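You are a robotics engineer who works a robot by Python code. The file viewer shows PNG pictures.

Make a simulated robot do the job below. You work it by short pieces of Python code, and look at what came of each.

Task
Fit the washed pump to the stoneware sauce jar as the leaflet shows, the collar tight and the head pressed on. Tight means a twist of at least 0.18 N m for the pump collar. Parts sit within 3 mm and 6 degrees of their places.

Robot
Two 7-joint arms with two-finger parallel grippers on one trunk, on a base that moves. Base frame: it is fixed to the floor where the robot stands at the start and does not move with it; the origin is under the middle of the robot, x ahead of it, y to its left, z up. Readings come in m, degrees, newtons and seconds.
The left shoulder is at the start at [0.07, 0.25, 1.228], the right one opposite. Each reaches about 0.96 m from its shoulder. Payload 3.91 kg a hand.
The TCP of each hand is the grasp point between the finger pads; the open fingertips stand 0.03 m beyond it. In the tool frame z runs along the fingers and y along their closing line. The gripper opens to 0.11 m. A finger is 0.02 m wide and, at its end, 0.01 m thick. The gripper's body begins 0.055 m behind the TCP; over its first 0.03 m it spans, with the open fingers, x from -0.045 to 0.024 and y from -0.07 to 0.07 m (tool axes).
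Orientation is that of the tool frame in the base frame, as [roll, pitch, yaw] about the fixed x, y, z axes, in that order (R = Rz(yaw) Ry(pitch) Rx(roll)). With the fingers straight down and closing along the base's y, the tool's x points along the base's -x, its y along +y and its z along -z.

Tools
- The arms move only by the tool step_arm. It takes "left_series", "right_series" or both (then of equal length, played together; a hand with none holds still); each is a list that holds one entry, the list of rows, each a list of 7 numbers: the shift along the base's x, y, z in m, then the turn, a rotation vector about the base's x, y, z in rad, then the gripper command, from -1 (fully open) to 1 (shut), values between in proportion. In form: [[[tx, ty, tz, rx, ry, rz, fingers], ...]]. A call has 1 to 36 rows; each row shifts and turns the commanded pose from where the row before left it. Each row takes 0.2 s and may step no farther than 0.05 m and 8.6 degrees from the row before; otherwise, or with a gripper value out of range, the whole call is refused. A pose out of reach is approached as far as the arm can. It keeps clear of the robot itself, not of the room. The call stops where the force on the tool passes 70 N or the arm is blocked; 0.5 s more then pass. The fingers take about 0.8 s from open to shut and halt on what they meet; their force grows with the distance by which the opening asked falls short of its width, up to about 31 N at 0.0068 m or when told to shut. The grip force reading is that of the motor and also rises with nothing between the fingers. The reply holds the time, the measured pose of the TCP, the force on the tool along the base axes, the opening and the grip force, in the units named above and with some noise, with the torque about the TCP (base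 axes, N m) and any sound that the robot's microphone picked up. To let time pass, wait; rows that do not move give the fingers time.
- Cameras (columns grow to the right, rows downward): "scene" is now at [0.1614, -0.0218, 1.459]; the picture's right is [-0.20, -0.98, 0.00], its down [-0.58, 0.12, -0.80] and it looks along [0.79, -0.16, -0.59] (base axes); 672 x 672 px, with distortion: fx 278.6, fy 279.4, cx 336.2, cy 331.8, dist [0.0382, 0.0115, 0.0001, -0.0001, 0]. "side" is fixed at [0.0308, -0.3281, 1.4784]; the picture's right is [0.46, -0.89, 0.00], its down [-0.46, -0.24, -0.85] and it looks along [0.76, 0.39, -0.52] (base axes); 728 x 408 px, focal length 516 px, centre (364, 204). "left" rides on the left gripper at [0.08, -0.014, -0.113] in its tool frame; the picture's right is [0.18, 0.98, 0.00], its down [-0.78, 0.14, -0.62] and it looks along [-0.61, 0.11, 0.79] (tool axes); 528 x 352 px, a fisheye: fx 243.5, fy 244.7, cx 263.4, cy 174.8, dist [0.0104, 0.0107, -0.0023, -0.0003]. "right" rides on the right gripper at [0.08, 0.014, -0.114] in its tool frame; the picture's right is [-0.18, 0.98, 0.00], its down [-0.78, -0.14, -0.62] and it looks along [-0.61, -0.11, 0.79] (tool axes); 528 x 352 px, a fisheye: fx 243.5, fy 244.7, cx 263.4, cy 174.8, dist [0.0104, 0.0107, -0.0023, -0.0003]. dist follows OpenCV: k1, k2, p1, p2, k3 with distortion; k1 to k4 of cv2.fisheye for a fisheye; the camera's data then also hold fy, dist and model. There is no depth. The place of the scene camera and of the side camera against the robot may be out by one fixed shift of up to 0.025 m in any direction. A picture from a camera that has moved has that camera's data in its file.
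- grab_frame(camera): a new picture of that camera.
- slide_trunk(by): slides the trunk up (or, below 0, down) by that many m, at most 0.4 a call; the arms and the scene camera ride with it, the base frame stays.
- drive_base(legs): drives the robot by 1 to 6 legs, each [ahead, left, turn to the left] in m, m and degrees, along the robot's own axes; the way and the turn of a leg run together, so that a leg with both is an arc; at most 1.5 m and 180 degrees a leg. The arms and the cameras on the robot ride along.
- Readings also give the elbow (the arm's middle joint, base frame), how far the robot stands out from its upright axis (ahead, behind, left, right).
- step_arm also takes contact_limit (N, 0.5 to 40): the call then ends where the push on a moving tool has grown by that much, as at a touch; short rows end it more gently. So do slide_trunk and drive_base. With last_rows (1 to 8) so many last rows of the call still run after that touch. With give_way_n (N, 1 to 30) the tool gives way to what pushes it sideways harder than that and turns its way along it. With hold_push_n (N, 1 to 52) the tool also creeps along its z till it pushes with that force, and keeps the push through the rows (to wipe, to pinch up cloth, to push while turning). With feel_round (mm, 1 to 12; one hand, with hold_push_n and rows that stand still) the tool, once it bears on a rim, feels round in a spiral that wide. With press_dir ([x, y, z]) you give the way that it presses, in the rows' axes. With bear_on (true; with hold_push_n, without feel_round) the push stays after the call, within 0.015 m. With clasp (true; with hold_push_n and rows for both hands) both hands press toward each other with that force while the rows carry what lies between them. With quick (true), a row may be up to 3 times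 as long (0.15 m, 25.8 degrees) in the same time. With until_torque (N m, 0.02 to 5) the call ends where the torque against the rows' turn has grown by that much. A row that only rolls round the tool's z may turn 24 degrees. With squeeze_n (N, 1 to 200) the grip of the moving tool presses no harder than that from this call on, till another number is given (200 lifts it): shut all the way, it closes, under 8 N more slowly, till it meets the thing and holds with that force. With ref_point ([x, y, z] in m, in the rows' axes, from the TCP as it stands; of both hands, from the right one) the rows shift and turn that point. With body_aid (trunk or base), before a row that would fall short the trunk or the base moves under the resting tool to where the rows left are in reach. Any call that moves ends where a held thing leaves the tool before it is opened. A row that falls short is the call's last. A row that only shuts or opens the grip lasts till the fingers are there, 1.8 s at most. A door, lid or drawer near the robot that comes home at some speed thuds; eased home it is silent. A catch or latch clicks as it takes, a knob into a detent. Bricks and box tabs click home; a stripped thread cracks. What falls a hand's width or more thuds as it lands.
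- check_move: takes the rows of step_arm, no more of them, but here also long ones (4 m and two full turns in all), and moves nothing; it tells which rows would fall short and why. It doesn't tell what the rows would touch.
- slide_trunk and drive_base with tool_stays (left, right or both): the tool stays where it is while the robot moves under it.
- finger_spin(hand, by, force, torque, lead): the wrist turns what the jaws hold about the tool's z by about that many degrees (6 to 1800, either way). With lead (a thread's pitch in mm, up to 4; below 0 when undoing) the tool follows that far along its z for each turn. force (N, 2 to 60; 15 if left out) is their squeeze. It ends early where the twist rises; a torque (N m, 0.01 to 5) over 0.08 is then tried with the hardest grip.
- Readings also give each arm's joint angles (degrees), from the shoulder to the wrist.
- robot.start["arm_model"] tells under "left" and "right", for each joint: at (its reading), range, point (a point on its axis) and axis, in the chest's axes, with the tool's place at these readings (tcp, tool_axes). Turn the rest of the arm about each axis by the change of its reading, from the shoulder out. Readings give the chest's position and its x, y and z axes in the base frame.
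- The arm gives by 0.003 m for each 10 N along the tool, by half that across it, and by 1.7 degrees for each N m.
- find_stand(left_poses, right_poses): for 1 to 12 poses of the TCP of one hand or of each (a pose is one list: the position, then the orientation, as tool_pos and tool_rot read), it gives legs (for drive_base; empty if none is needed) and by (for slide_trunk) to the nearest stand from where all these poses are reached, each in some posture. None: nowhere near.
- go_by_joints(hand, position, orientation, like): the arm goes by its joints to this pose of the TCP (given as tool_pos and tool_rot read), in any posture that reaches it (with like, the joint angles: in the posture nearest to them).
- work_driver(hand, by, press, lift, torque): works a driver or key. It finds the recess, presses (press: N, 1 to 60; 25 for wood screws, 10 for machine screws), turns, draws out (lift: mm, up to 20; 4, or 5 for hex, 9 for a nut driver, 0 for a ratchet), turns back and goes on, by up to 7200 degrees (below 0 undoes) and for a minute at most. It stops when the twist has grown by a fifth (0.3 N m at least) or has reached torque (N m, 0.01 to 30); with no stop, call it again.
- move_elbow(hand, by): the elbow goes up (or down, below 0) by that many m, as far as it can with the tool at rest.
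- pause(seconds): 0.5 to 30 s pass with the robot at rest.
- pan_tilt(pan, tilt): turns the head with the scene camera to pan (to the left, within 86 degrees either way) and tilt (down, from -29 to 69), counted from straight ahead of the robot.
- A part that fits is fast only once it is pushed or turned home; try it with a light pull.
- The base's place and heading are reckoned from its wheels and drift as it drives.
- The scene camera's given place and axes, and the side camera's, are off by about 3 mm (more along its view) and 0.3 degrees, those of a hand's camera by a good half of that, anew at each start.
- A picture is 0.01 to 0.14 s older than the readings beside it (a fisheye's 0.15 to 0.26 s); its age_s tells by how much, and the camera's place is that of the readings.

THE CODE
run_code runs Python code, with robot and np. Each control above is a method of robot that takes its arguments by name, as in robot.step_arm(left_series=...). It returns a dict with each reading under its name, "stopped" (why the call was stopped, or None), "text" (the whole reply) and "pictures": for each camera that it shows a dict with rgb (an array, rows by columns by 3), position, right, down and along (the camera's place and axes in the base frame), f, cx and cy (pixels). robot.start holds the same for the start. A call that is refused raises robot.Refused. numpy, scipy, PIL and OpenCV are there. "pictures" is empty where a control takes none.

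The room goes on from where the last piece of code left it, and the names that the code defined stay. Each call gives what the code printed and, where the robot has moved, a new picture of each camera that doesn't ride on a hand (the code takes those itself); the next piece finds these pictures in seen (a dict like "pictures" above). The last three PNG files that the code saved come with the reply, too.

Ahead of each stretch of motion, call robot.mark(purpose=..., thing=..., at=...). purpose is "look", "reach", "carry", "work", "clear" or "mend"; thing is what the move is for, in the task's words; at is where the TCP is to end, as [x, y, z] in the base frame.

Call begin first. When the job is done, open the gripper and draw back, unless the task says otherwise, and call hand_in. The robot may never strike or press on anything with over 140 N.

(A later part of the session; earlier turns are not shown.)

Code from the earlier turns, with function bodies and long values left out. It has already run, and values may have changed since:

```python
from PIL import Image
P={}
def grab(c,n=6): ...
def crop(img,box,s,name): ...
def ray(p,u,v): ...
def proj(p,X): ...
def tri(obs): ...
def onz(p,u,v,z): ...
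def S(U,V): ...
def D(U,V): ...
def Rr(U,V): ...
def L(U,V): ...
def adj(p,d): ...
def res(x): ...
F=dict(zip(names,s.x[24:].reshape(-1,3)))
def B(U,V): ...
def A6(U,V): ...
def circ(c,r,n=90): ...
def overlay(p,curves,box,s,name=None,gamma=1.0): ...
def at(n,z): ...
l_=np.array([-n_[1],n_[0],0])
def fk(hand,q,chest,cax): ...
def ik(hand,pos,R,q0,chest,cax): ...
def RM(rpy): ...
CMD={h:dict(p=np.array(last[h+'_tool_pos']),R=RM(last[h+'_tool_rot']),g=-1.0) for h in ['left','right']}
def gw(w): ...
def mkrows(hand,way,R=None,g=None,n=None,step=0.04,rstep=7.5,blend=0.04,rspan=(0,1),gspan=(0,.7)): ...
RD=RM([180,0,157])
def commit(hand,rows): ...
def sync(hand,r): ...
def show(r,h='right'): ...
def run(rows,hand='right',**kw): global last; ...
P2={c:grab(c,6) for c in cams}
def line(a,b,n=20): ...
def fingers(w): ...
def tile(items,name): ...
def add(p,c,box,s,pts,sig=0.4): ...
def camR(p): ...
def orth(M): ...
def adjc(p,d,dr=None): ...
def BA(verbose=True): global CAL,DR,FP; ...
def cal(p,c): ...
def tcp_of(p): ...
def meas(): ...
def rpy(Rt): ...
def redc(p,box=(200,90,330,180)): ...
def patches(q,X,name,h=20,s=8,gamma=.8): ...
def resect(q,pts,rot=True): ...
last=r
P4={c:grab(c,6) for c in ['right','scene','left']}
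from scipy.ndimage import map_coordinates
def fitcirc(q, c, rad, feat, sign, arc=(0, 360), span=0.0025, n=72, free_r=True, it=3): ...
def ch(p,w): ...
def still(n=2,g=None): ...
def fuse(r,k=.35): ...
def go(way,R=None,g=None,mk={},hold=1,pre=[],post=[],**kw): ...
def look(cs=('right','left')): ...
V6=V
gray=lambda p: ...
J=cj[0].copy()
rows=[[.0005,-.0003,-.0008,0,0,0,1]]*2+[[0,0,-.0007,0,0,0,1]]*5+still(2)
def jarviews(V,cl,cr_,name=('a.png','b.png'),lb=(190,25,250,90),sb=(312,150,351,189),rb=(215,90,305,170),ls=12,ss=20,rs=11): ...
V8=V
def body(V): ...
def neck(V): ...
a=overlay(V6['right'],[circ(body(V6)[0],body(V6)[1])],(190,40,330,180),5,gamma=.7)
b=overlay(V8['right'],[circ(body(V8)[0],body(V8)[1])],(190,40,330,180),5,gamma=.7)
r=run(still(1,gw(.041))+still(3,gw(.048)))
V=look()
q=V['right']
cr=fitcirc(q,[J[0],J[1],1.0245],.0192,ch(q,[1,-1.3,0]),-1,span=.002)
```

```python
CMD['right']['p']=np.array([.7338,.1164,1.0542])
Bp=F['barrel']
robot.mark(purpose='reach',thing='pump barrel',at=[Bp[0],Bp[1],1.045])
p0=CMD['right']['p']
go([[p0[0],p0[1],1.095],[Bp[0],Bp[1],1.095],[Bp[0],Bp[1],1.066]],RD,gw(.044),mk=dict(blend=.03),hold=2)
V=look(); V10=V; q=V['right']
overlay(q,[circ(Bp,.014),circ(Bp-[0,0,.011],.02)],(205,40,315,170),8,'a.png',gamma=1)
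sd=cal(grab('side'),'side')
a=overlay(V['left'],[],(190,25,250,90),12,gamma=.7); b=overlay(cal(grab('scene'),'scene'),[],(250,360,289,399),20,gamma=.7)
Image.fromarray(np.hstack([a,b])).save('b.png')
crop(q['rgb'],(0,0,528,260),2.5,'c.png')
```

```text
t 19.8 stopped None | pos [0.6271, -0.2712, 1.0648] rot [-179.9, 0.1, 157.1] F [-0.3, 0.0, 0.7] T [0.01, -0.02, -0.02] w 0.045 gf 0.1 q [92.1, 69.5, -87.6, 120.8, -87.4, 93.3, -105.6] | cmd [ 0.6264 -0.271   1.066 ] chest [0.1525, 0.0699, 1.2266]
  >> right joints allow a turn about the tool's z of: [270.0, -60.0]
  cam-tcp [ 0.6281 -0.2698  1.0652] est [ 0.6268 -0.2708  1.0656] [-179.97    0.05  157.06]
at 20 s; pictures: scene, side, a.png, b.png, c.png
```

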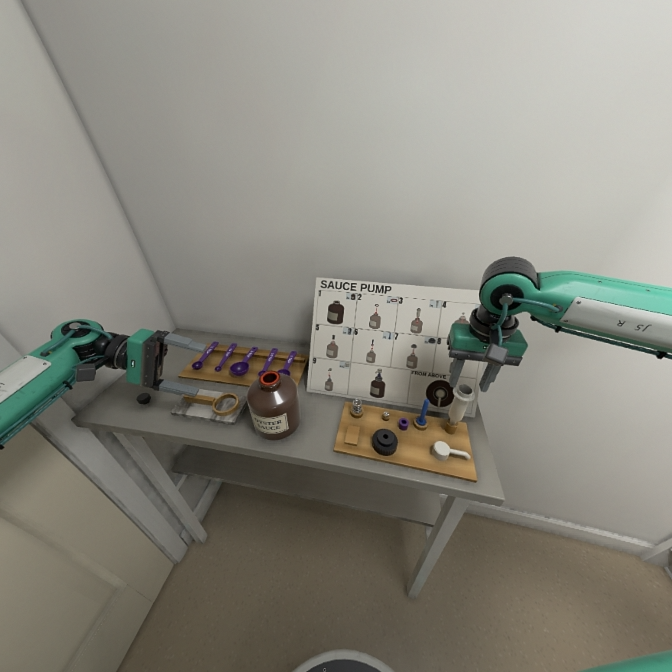

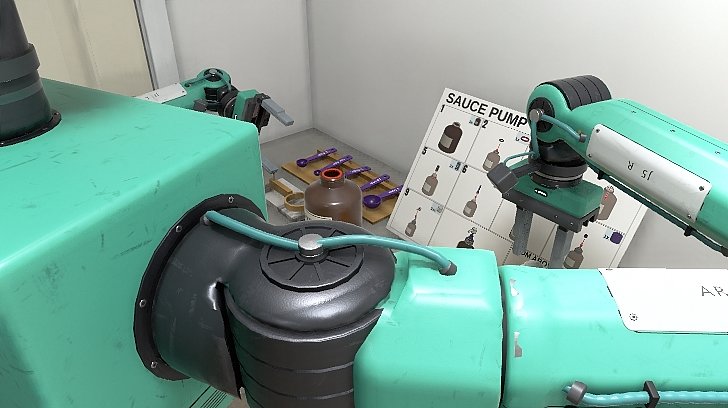

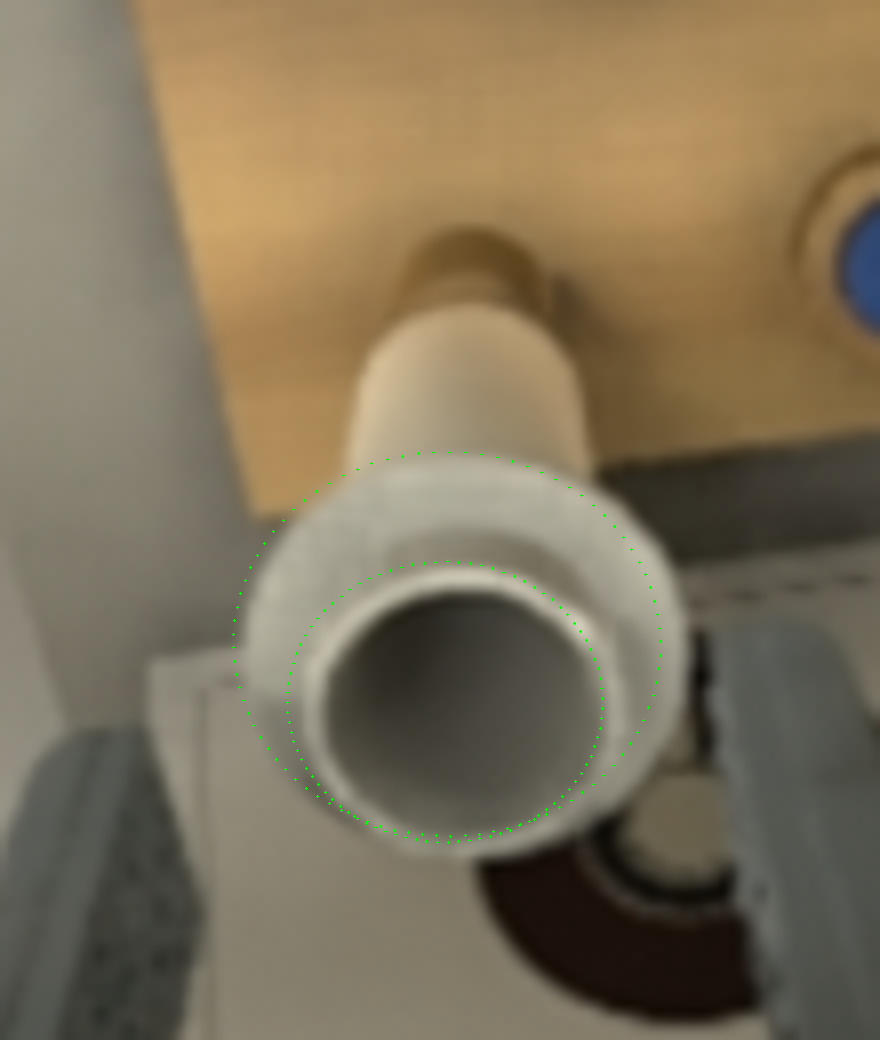

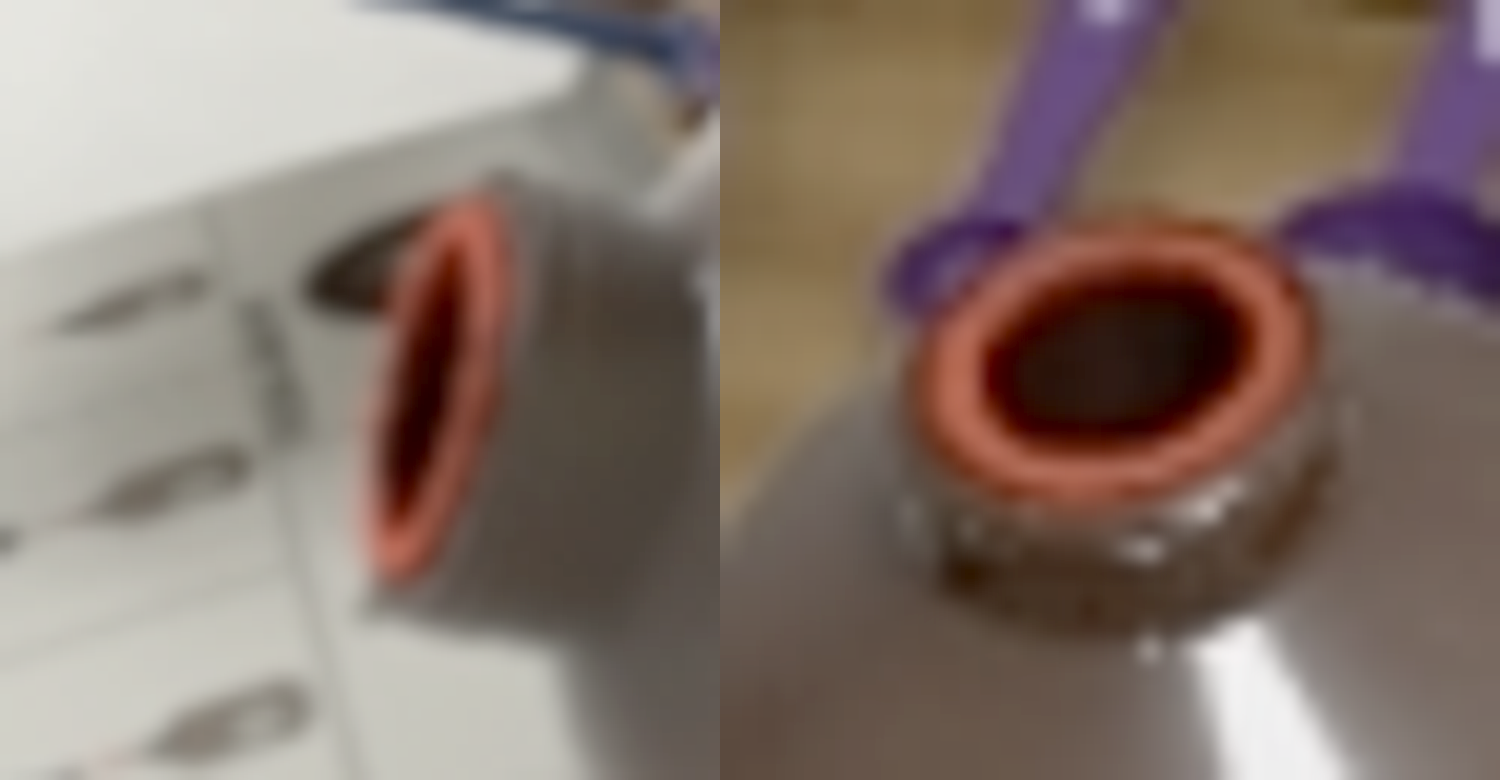

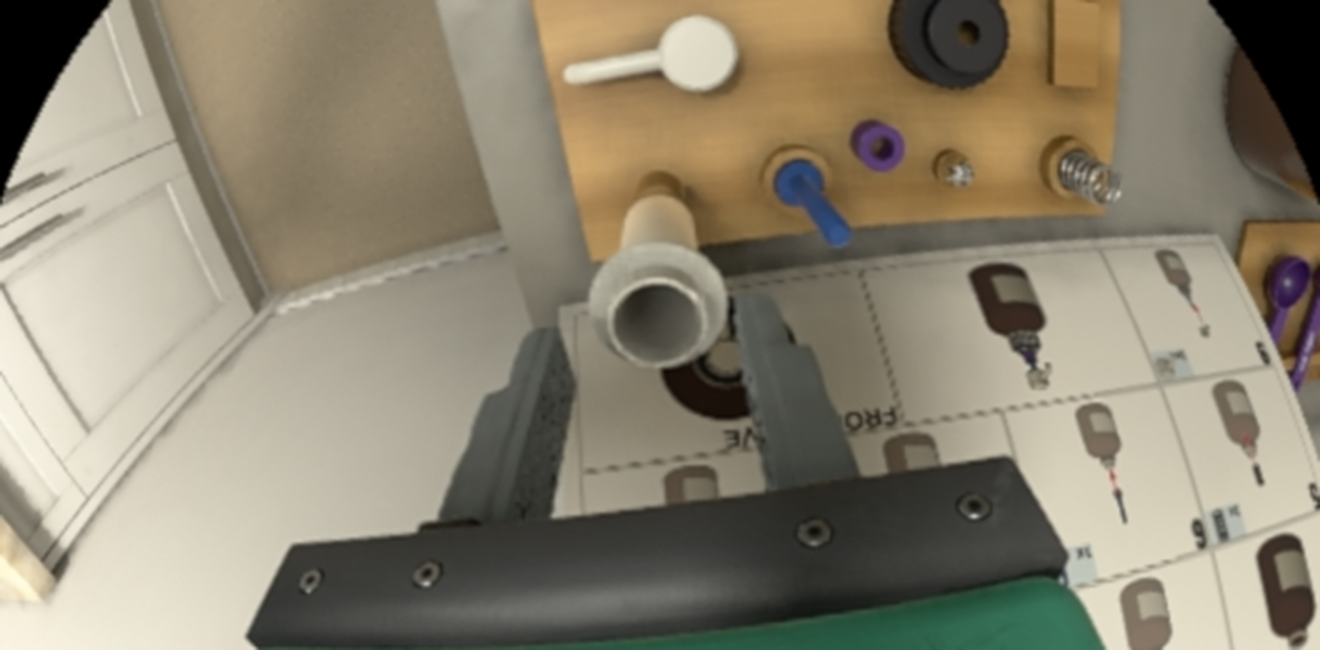

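```python
cb=fitcirc(q,Bp+.0017*l_,.012,gray(q),1,span=.0015); print(cb,V['R'].T@(cb[0]-V['t']))
pts={'head':(698,52),'collar':(967,33),'sleeve':(880,147),'ball':(958,172),'b_fr':(589,261),'b_fl':(1106,213)}
d,f=resect(q,[(F[k],np.array(u)/2.5-.5) for k,u in pts.items()]+[(Bp,proj(q,cb[0])[0])]); print(d,f.round(1))
q2=cal(P2['right'],'right'); q4=cal(P4['right'],'right')
cv=[circ(Bp,.0142,40),circ(Bp-[0,0,.009],.0205,40),circ(Bp-[0,0,.012],.0205,40)]
print(proj(q4,Bp))
a=overlay(q2,cv,(35,235,95,295),12); b=overlay(cal(P['side'],'side'),cv,(505,250,565,310),12)
Image.fromarray(np.hstack([a,b])).save('a.png')
```

```text
(array([ 0.6283, -0.2701,  1.024 ]), np.float64(0.01244), 8e-05) [-0.001   0.0012  0.0417]
[-0.0011 -0.0009 -0.0009  0.0002 -0.0004  0.0003] [-1.5  0.8  0.4 -1.2  2.1  0.6  2.   0.1  2.7  1.2 -2.7 -0.3 -1.9 -0.8
  0.3 -0.5  0.4]
[[ 33.6512 319.8549]]
at 20 s; pictures: a.png
```

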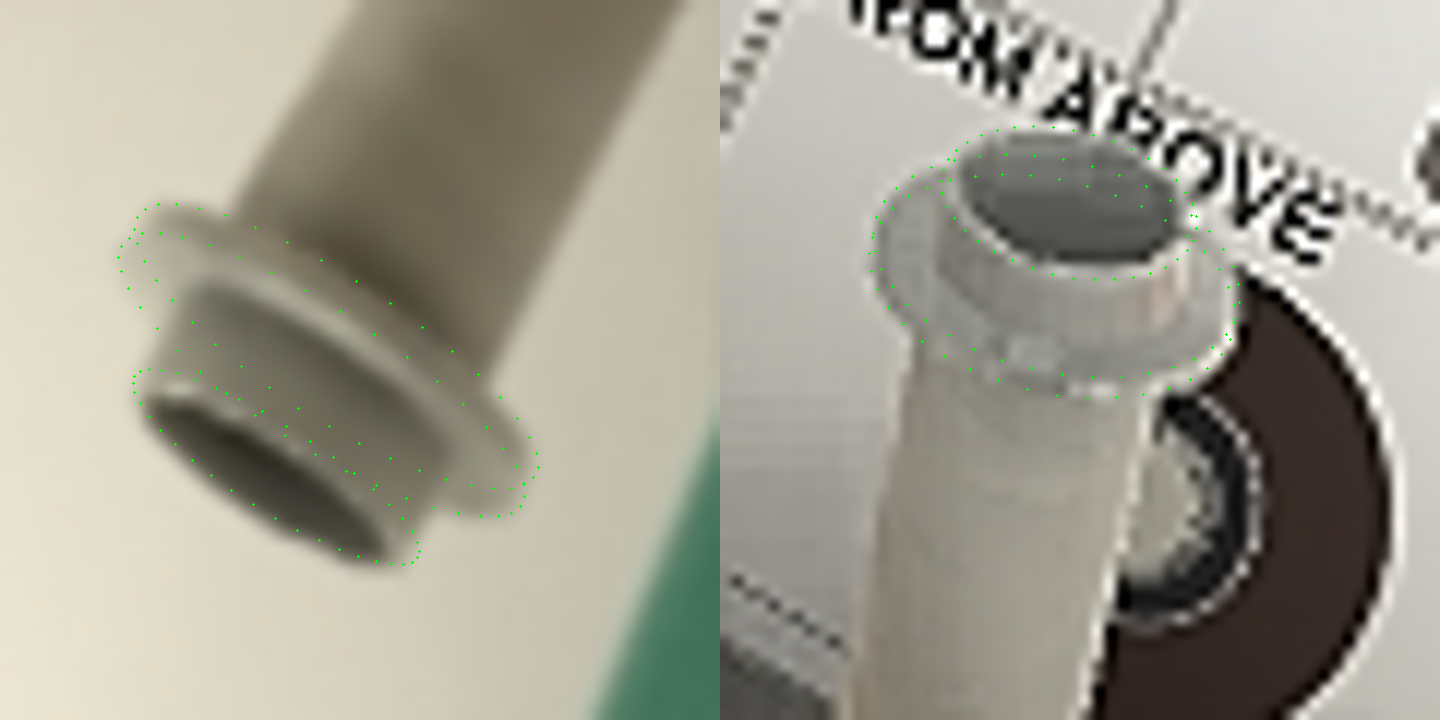

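```python
tg=V['t']+V['R']@[-.0004,.0013,.0177]
go([tg],RD,mk=dict(step=.01),hold=1,post=still(3,1.0),squeeze_n=16)
V=look(); V11=V; q=V['right']
cb=fitcirc(q,V['t']+V['R']@[0,0,.022],.0123,gray(q),1,span=.0015); print(cb,V['R'].T@(cb[0]-V['t']))
overlay(q,[circ(cb[0],cb[1])]+[c_@V['R'].T+V['t'] for c_ in fingers(last['right_gripper_width']+.0018)],(205,50,315,180),7,'a.png',gamma=1);
```

```text
t 22.0 stopped None | pos [0.6269, -0.2708, 1.0477] rot [-179.9, -0.2, 157.1] F [-0.4, 0.7, 0.0] T [-0.04, -0.01, -0.04] w 0.0278 gf 15.9 q [90.3, 69.4, -88.3, 120.7, -89.0, 91.7, -105.7] | cmd [ 0.6277 -0.2698  1.0479] chest [0.1525, 0.0699, 1.2266]
  >> right joints allow a turn about the tool's z of: [270.0, -60.0]
  cam-tcp [ 0.6264 -0.2717  1.0491] est [ 0.6273 -0.2703  1.0481] [-179.95   -0.06  157.04]
(array([ 0.6262, -0.27  ,  1.0261]), np.float64(0.01229), 0.00022) [ 0.0011 -0.0002  0.022 ]
at 22 s; pictures: scene, side, a.png
```

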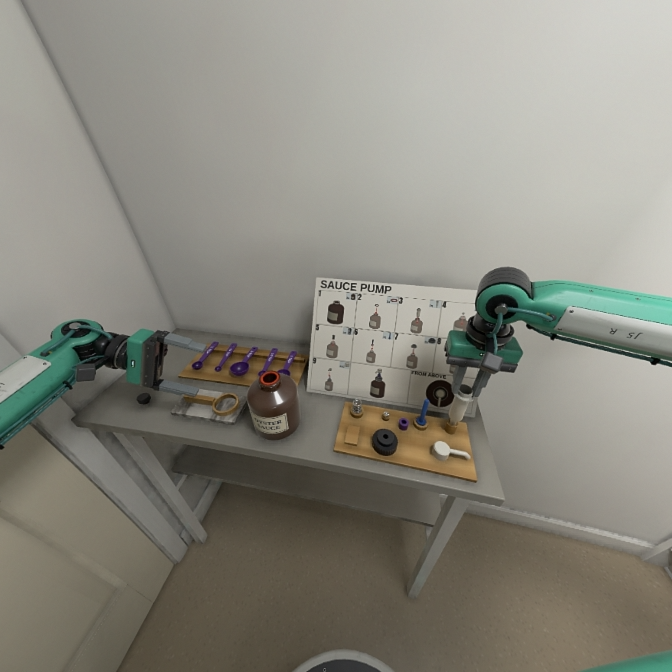

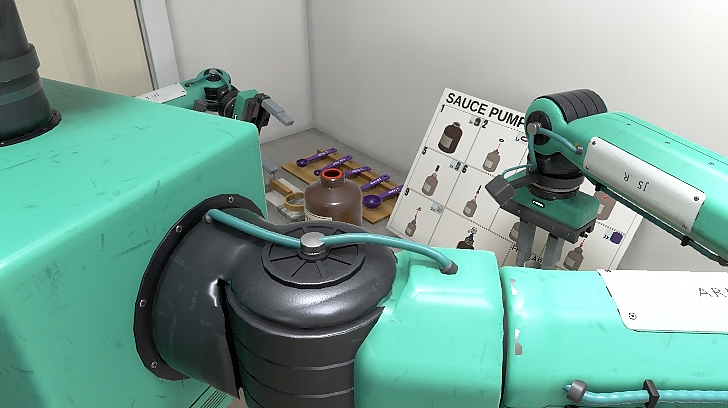

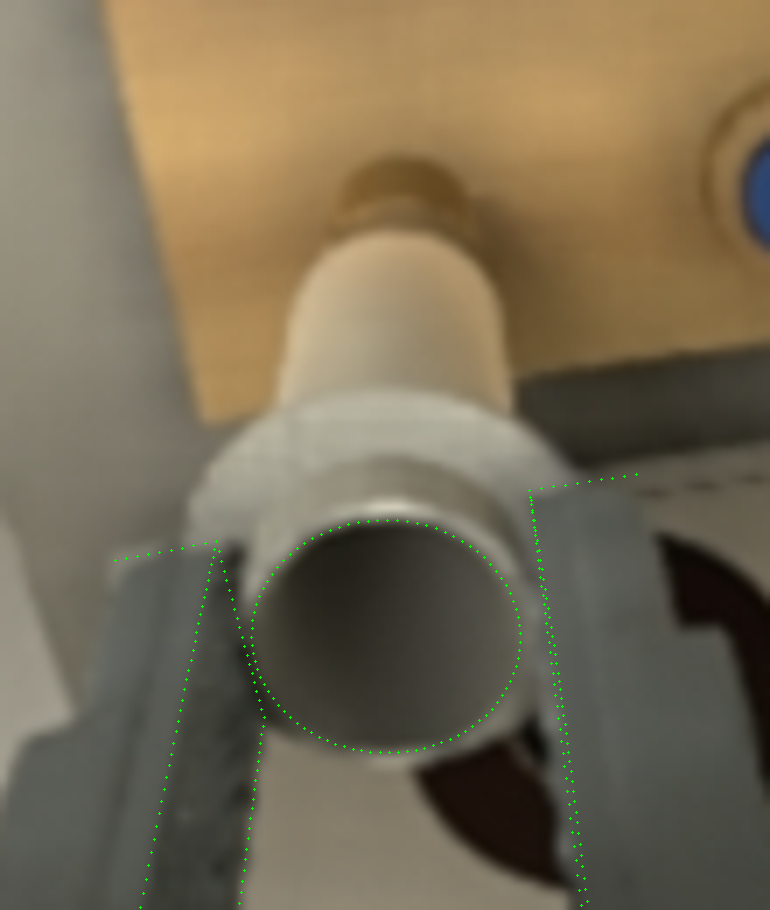

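```python
robot.mark(purpose='carry',thing='pump barrel',at=[J[0],J[1],1.061])
p0=CMD['right']['p']
go([[p0[0],p0[1],1.21],[J[0]+.0003,J[1]-.0003,1.202]],RD,mk=dict(blend=.08),hold=2)
V=look(); V12=V
def axis(z0,z1,c=None,n=40):
    c=J if c is None else c; return line([c[0],c[1],z0],[c[0],c[1],z1],n)
jarviews(V,[axis(1.02,1.18)],[circ(J+[0,0,.003],.0195)],lb=(85,15,250,95),sb=(305,80,355,190),rb=(215,20,305,170),ls=6,ss=8,rs=6)
```

```text
t 26.2 stopped None | pos [0.7369, 0.1153, 1.2021] rot [179.9, 0.1, 157.1] F [-0.1, -0.3, 1.0] T [0.01, -0.05, 0.01] w 0.0278 gf 15.6 q [104.5, 9.9, -85.0, 80.6, -77.3, 99.3, -84.7] | cmd [0.735  0.1157 1.202 ] chest [0.1525, 0.0721, 1.2274]
  >> right joints allow a turn about the tool's z of: [290.0, -80.0]
  cam-tcp [0.7376 0.1142 1.2016] est [0.7358 0.1154 1.202 ] [179.97   0.05 157.04]
at 26 s; pictures: scene, side, b.png, a.png
```

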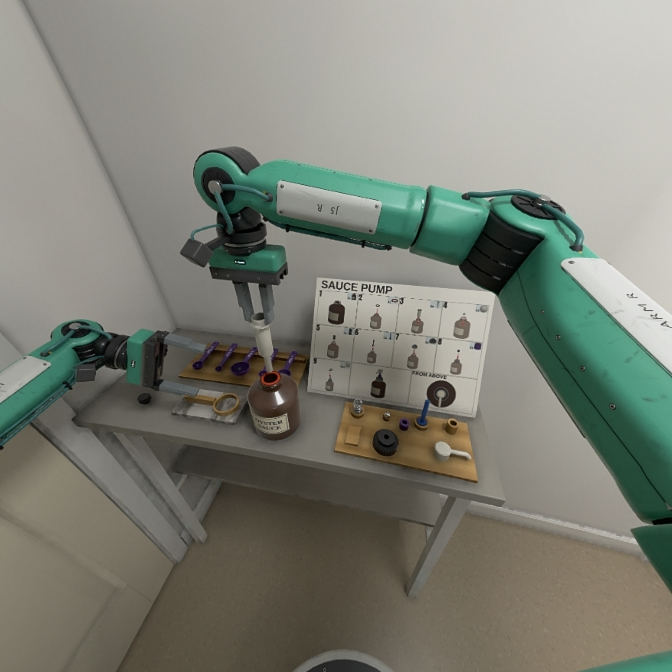

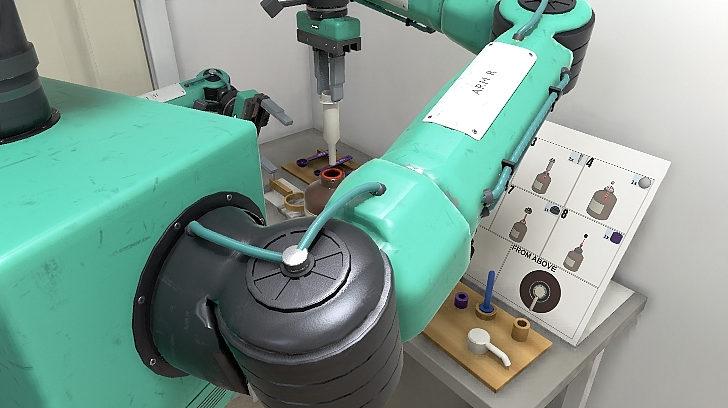

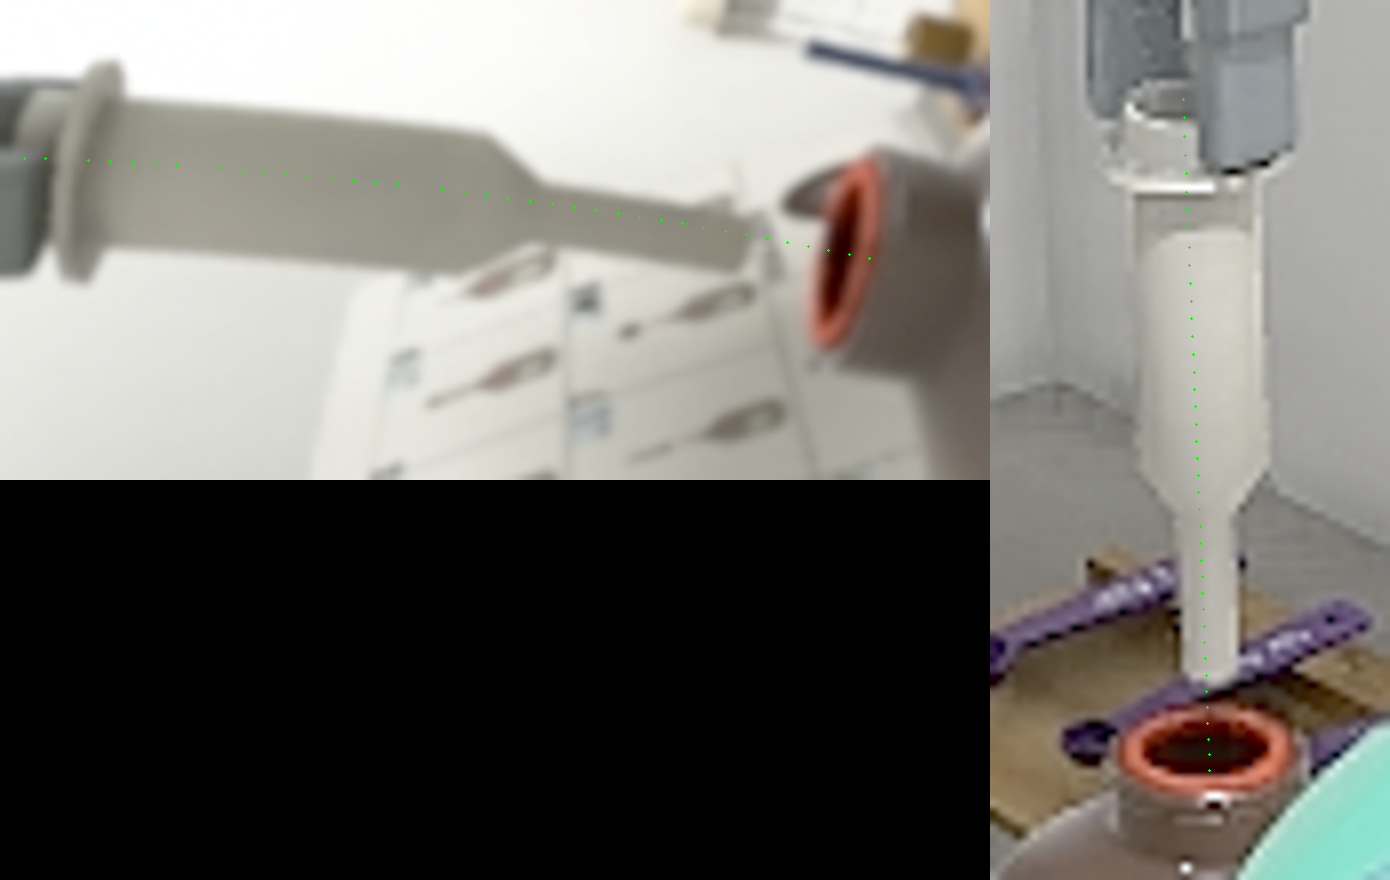

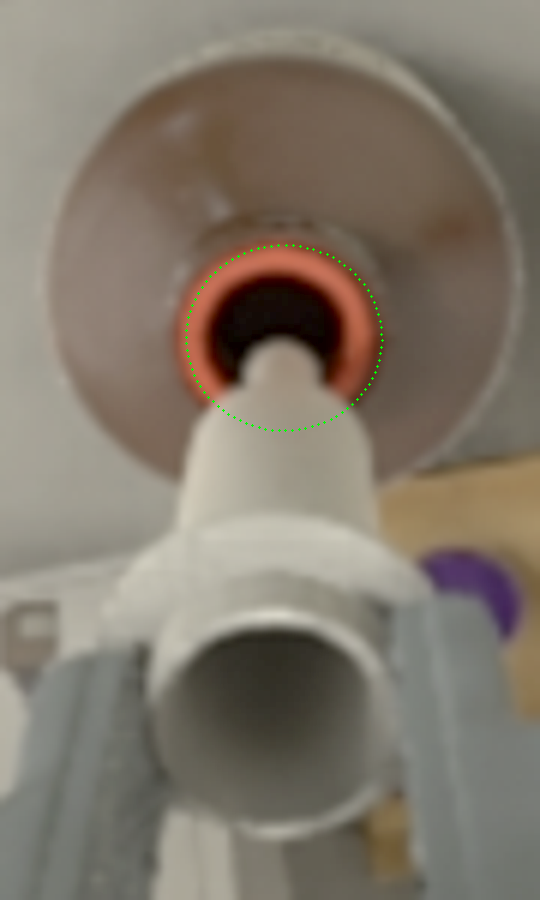

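```python
p0=CMD['right']['p']
go([p0+[-.0009,.0003,-.063]],RD,mk=dict(step=.015),hold=2)
V=look(); V13=V
def sides(q,c,r,z0,z1,n=25):
    d=np.array(c[:2])-q['position'][:2]; d/=np.linalg.norm(d); s=np.array([-d[1],d[0]])*r
    return [axis(z0,z1,np.array(c[:2])+s,n),axis(z0,z1,np.array(c[:2])-s,n)]
def lateral(q,c,z,r,feat=None,span=.004,dz=.002):
    # sideways offset of an upright cylinder from the axis c, seen from camera q
    feat=gray(q) if feat is None else feat
    d=np.array(c[:2])-q['position'][:2]; d/=np.linalg.norm(d); s=np.array([-d[1],d[0],0]); E=[]
    for sg in (-1,1):
        o=np.linspace(sg*r-span,sg*r+span,81); v=0
        for zz in np.linspace(z-dz,z+dz,7):
            uv=proj(q,np.array([c[0],c[1],zz])+np.outer(o,s)); v=v+map_coordinates(feat,[uv[:,1],uv[:,0]],order=1)
        g=np.gradient(v); g=g*np.sign(g[np.abs(g).argmax()]); g=np.clip(g-.4*g.max(),0,None); E.append((g*o).sum()/g.sum())
    return round((E[0]+E[1])*500,2),round((E[1]-E[0])*1000,1),s[:2].round(2)
for z in (1.045,1.06,1.075,1.09): print(z,lateral(V['left'],J,z,.0143))
q=V['right']; cr=fitcirc(q,[J[0],J[1],1.0255],.0195,ch(q,[1,-1.3,0]),-1,arc=(60,255),span=.002); print(cr,'ring in tool',V['R'].T@(cr[0]-V['t']))
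jarviews(V,[axis(1.02,1.12),circ(J+[0,0,.003],.0195,40)],[circ(cr[0],cr[1])],lb=(140,20,250,90),sb=(310,120,355,190),rb=(215,40,305,170),ls=8,ss=10,rs=7)
```

```text
t 27.9 stopped None | pos [0.7332, 0.1148, 1.139] rot [179.9, 0.1, 157.1] F [-0.3, -0.4, 0.0] T [0.02, 0.0, -0.01] w 0.0278 gf 15.7 q [99.8, 11.0, -87.7, 84.5, -81.1, 94.8, -83.0] | cmd [0.7349 0.1157 1.139 ] chest [0.1525, 0.072, 1.2274]
  >> right joints allow a turn about the tool's z of: [260.0, -80.0]
  cam-tcp [0.733  0.1143 1.1386] est [0.7343 0.1153 1.1389] [179.95   0.03 157.03]
1.045 (np.float64(0.68), np.float64(30.3), array([ 1., -0.]))
1.06 (np.float64(-1.02), np.float64(26.7), array([ 1., -0.]))
1.075 (np.float64(-1.17), np.float64(26.5), array([ 1., -0.]))
1.09 (np.float64(0.65), np.float64(30.3), array([ 1., -0.]))
(array([0.7355, 0.1164, 1.0255]), np.float64(0.0199), 8e-05) ring in tool [-0.0006  0.0014  0.1134]
at 28 s; pictures: scene, side, b.png, a.png
```

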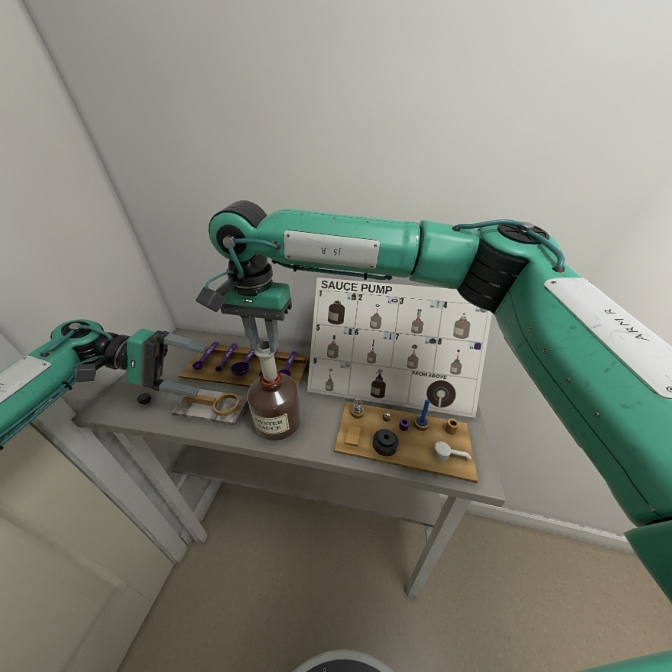

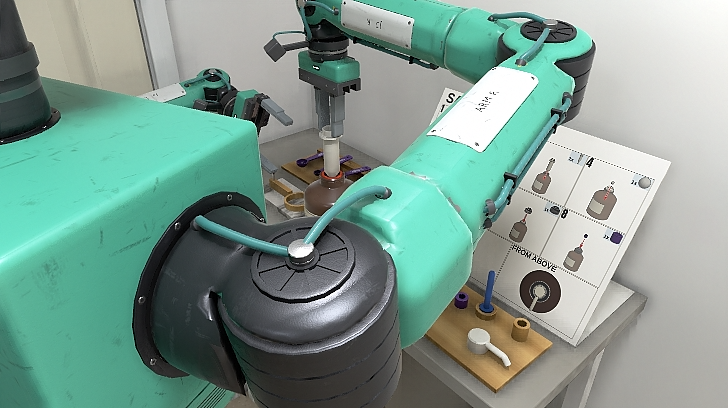

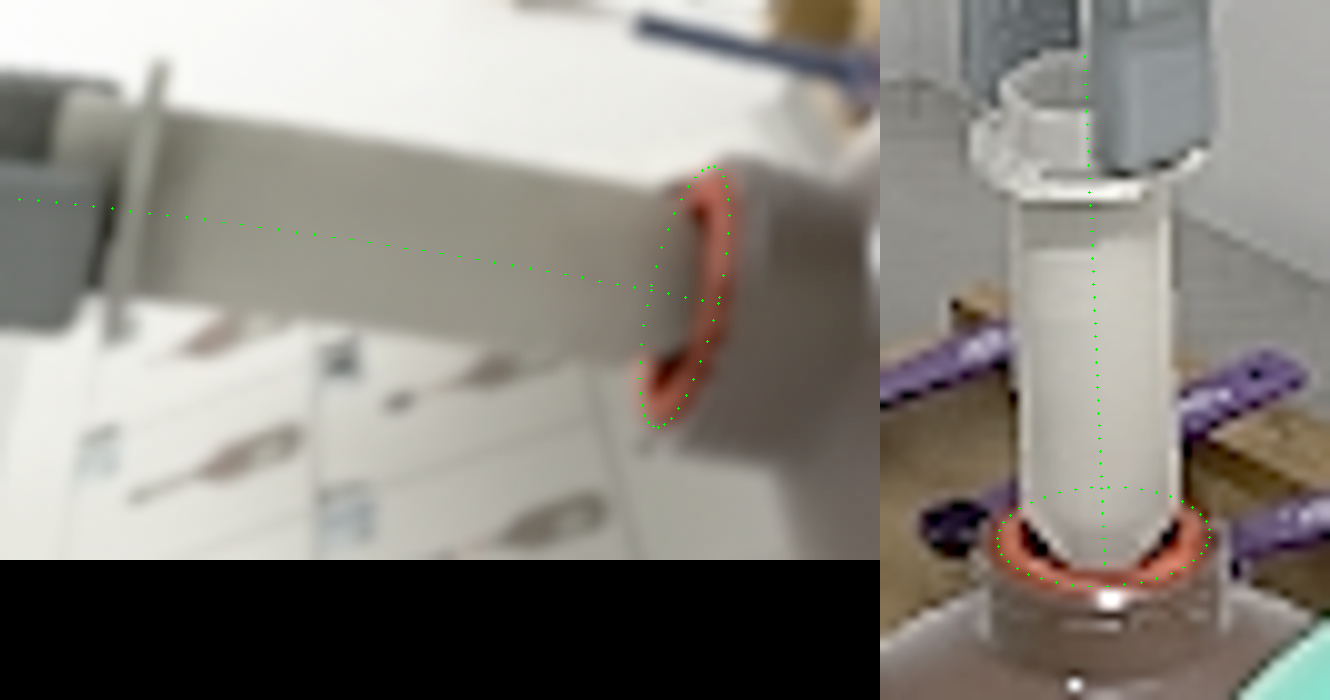

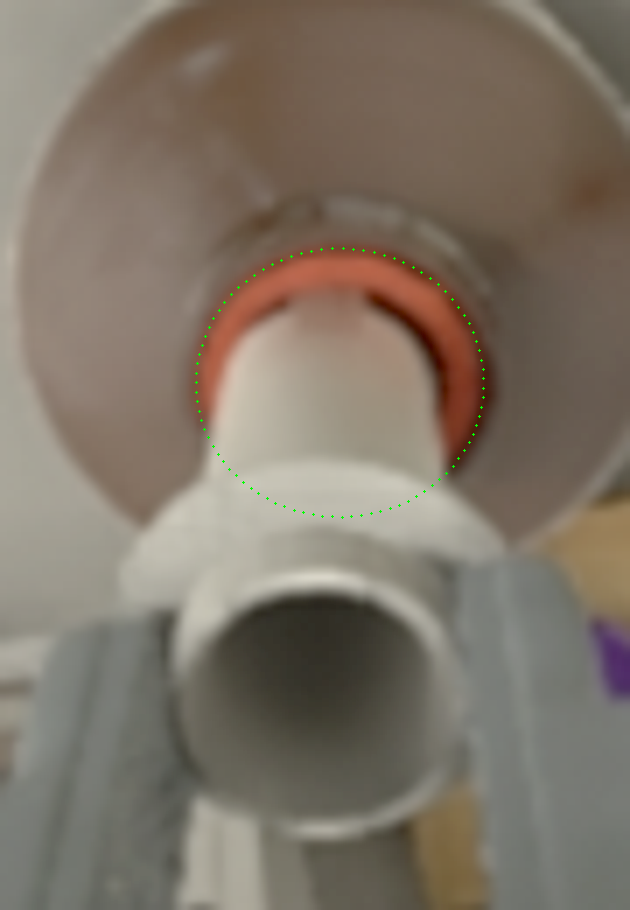

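```python
rows=[[.0008,.0005,-.002,0,0,0,1],[.0006,.0003,-.003,0,0,0,1]]+[[0,0,-.0048,0,0,0,1]]*14+[[0,0,-.0025,0,0,0,1]]+[[0,0,-.001,0,0,0,1]]*7+still(1)
r=run(rows,contact_limit=4.0); fuse(r,.5)
V=look(); V14=V
jarviews(V,[axis(1.02,1.06,n=15),circ(J+[0,0,.003],.0195,40)],[])
```

```text
t 33.1 stopped stopped in row 23 (right hand): the force on the tool changed by as much as was asked; the commanded pose now lies on the row's line, as far along as the tool got | pos [0.7352, 0.1162, 1.0619] rot [179.9, 0.1, 157.2] F [0.1, -0.6, 0.2] T [-0.02, 0.0, 0.0] w 0.0278 gf 16.0 q [94.1, 11.2, -91.4, 85.8, -86.3, 89.5, -82.4] | cmd [0.7352 0.1162 1.0619] chest [0.1525, 0.0721, 1.2274]
  >> right joints allow a turn about the tool's z of: [280.0, -80.0]
  >> stopped in row 23 (right hand): the force on the tool changed by as much as was asked; the commanded pose now lies on the row's line, as far along as the tool got
  cam-tcp [0.7351 0.1167 1.0624] est [0.7352 0.1163 1.062 ] [179.88   0.1  157.19]
at 33 s; pictures: scene, side, b.png, a.png
```

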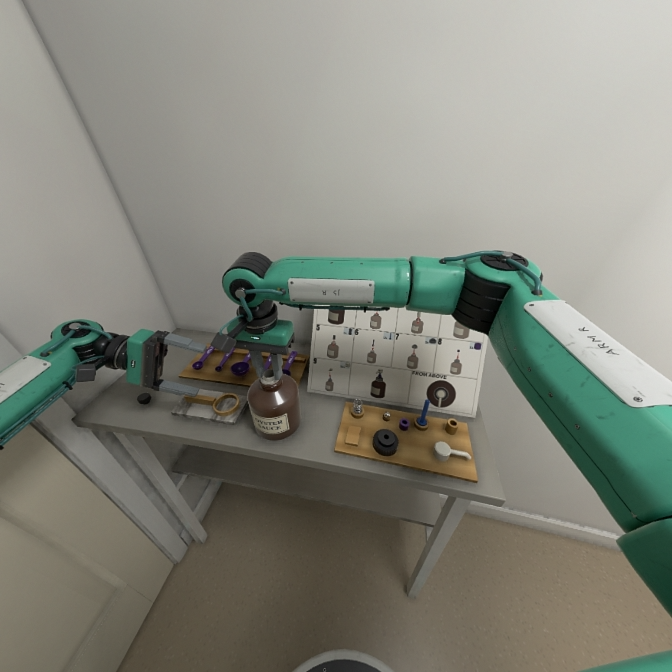

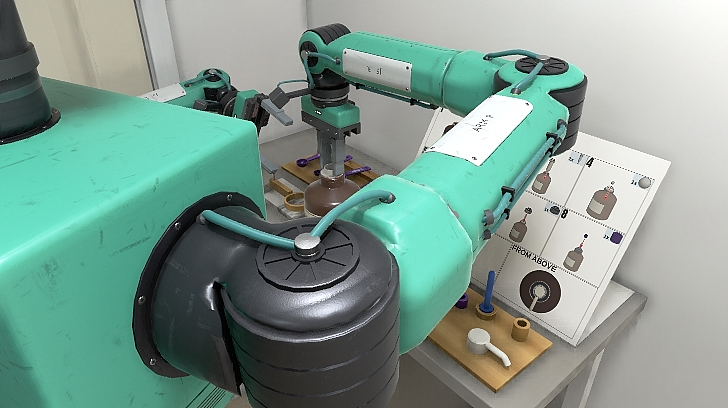

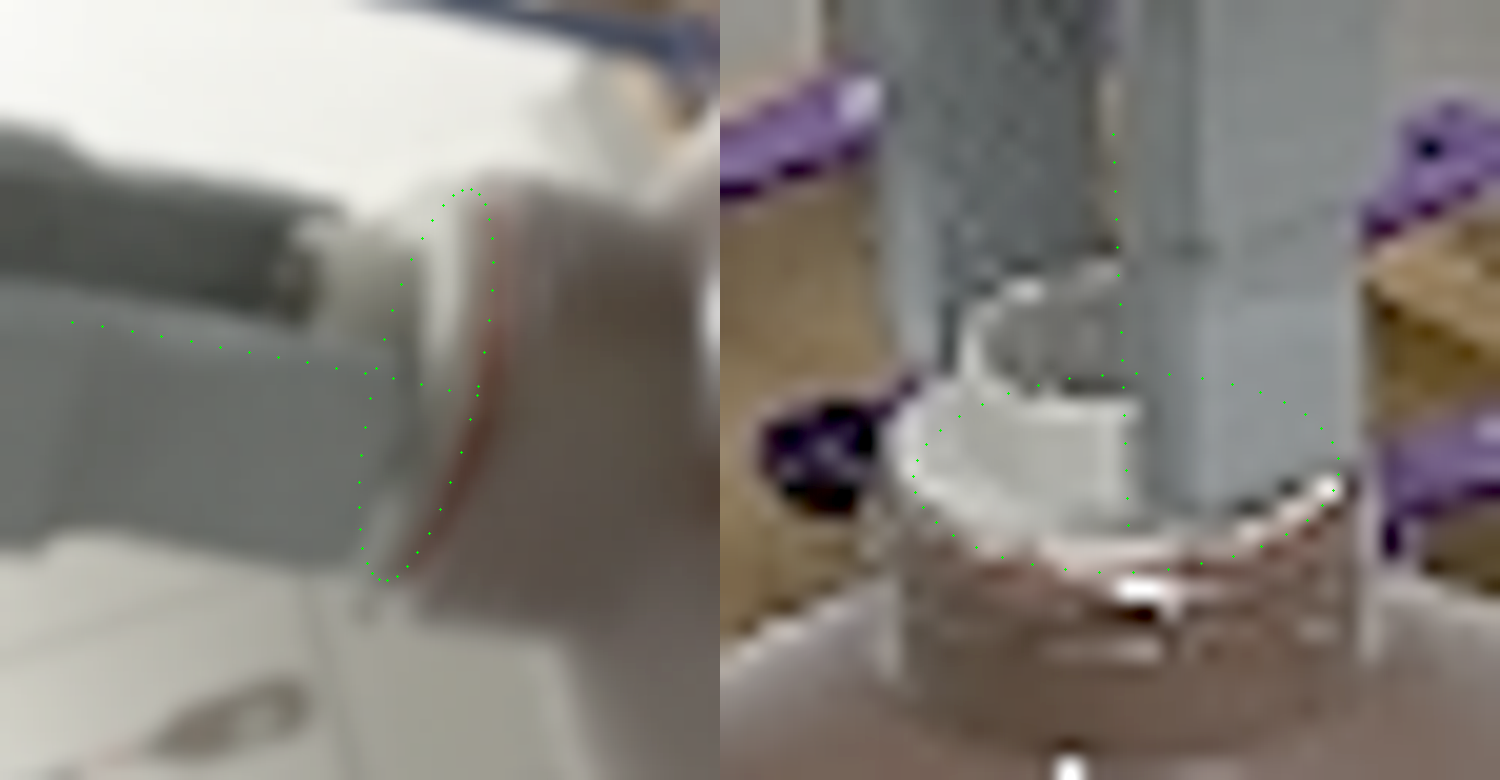

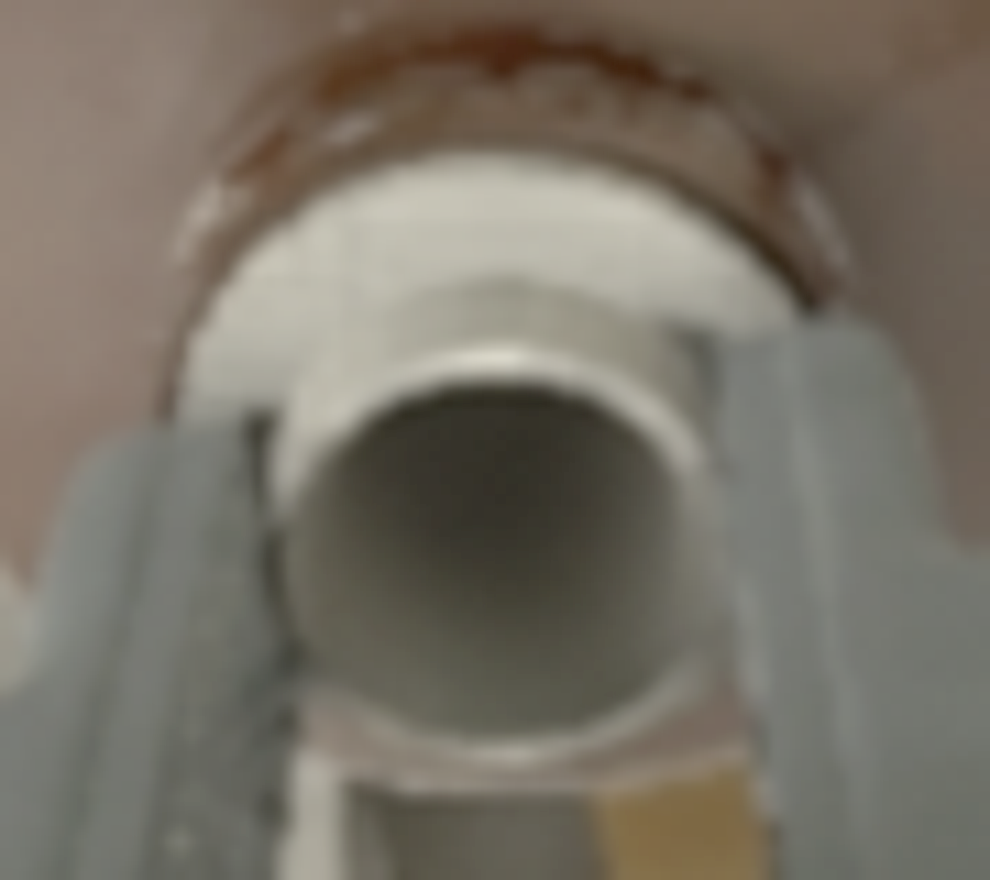

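```python
p0=CMD['right']['p'].copy()
robot.mark(purpose='clear',thing='pump barrel',at=list(p0))
run(still(2,gw(.036)))
Bl=F['ball']
robot.mark(purpose='reach',thing='valve ball of the pump',at=[Bl[0],Bl[1],.931])
go([[p0[0],p0[1],1.10],[Bl[0]+.012,Bl[1]+.06,1.085],[Bl[0],Bl[1],1.0],[Bl[0],Bl[1],.952]],RD,gw(.028),mk=dict(blend=.035,gspan=(.3,.8)),hold=2)
V=look(); V15=V; q=V['right']
def sph(q,c,r,n=40):
    d=np.array(c)-q['position']; d/=np.linalg.norm(d); a=np.cross(d,[0,0,1.]); a/=np.linalg.norm(a); b=np.cross(d,a); t=np.linspace(0,2*np.pi,n)
    return np.array(c)+r*(np.outer(np.cos(t),a)+np.outer(np.sin(t),b))
overlay(q,[sph(q,Bl,.007)],(225,90,295,160),12,'a.png')
crop(q['rgb'],(0,0,528,260),2.5,'c.png')
a=overlay(V['left'],[circ([J[0],J[1],1.039],.014,40)],(190,25,250,90),12,gamma=.7); b=overlay(cal(grab('scene'),'scene'),[circ([J[0],J[1],1.039],.014,40)],(250,360,289,399),20,gamma=.7)
Image.fromarray(np.hstack([a,b])).save('b.png')
```

```text
t 33.8 stopped None | pos [0.7352, 0.116, 1.0619] rot [-180.0, 0.1, 157.1] F [0.0, -0.1, 0.8] T [0.01, 0.0, -0.02] w 0.0367 gf 0.1 q [94.1, 11.2, -91.4, 85.8, -86.3, 89.5, -82.4] | cmd [0.7352 0.1163 1.062 ] chest [0.1525, 0.0721, 1.2274]
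  >> right joints allow a turn about the tool's z of: [280.0, -80.0]
t 37.1 stopped None | pos [0.6842, -0.1376, 0.9535] rot [179.8, -0.1, 157.1] F [-0.6, -0.6, 0.4] T [0.0, -0.01, 0.0] w 0.0274 gf 0.1 q [85.3, 47.1, -96.8, 110.7, -96.8, 81.4, -92.7] | cmd [ 0.6841 -0.1373  0.952 ] chest [0.1514, 0.0708, 1.2263]
  >> right joints allow a turn about the tool's z of: [260.0, -80.0]
  cam-tcp [ 0.6845 -0.137   0.9541] est [ 0.6842 -0.1373  0.9526] [179.96  -0.05 157.04]
at 37 s; pictures: scene, side, a.png, c.png, b.png
```

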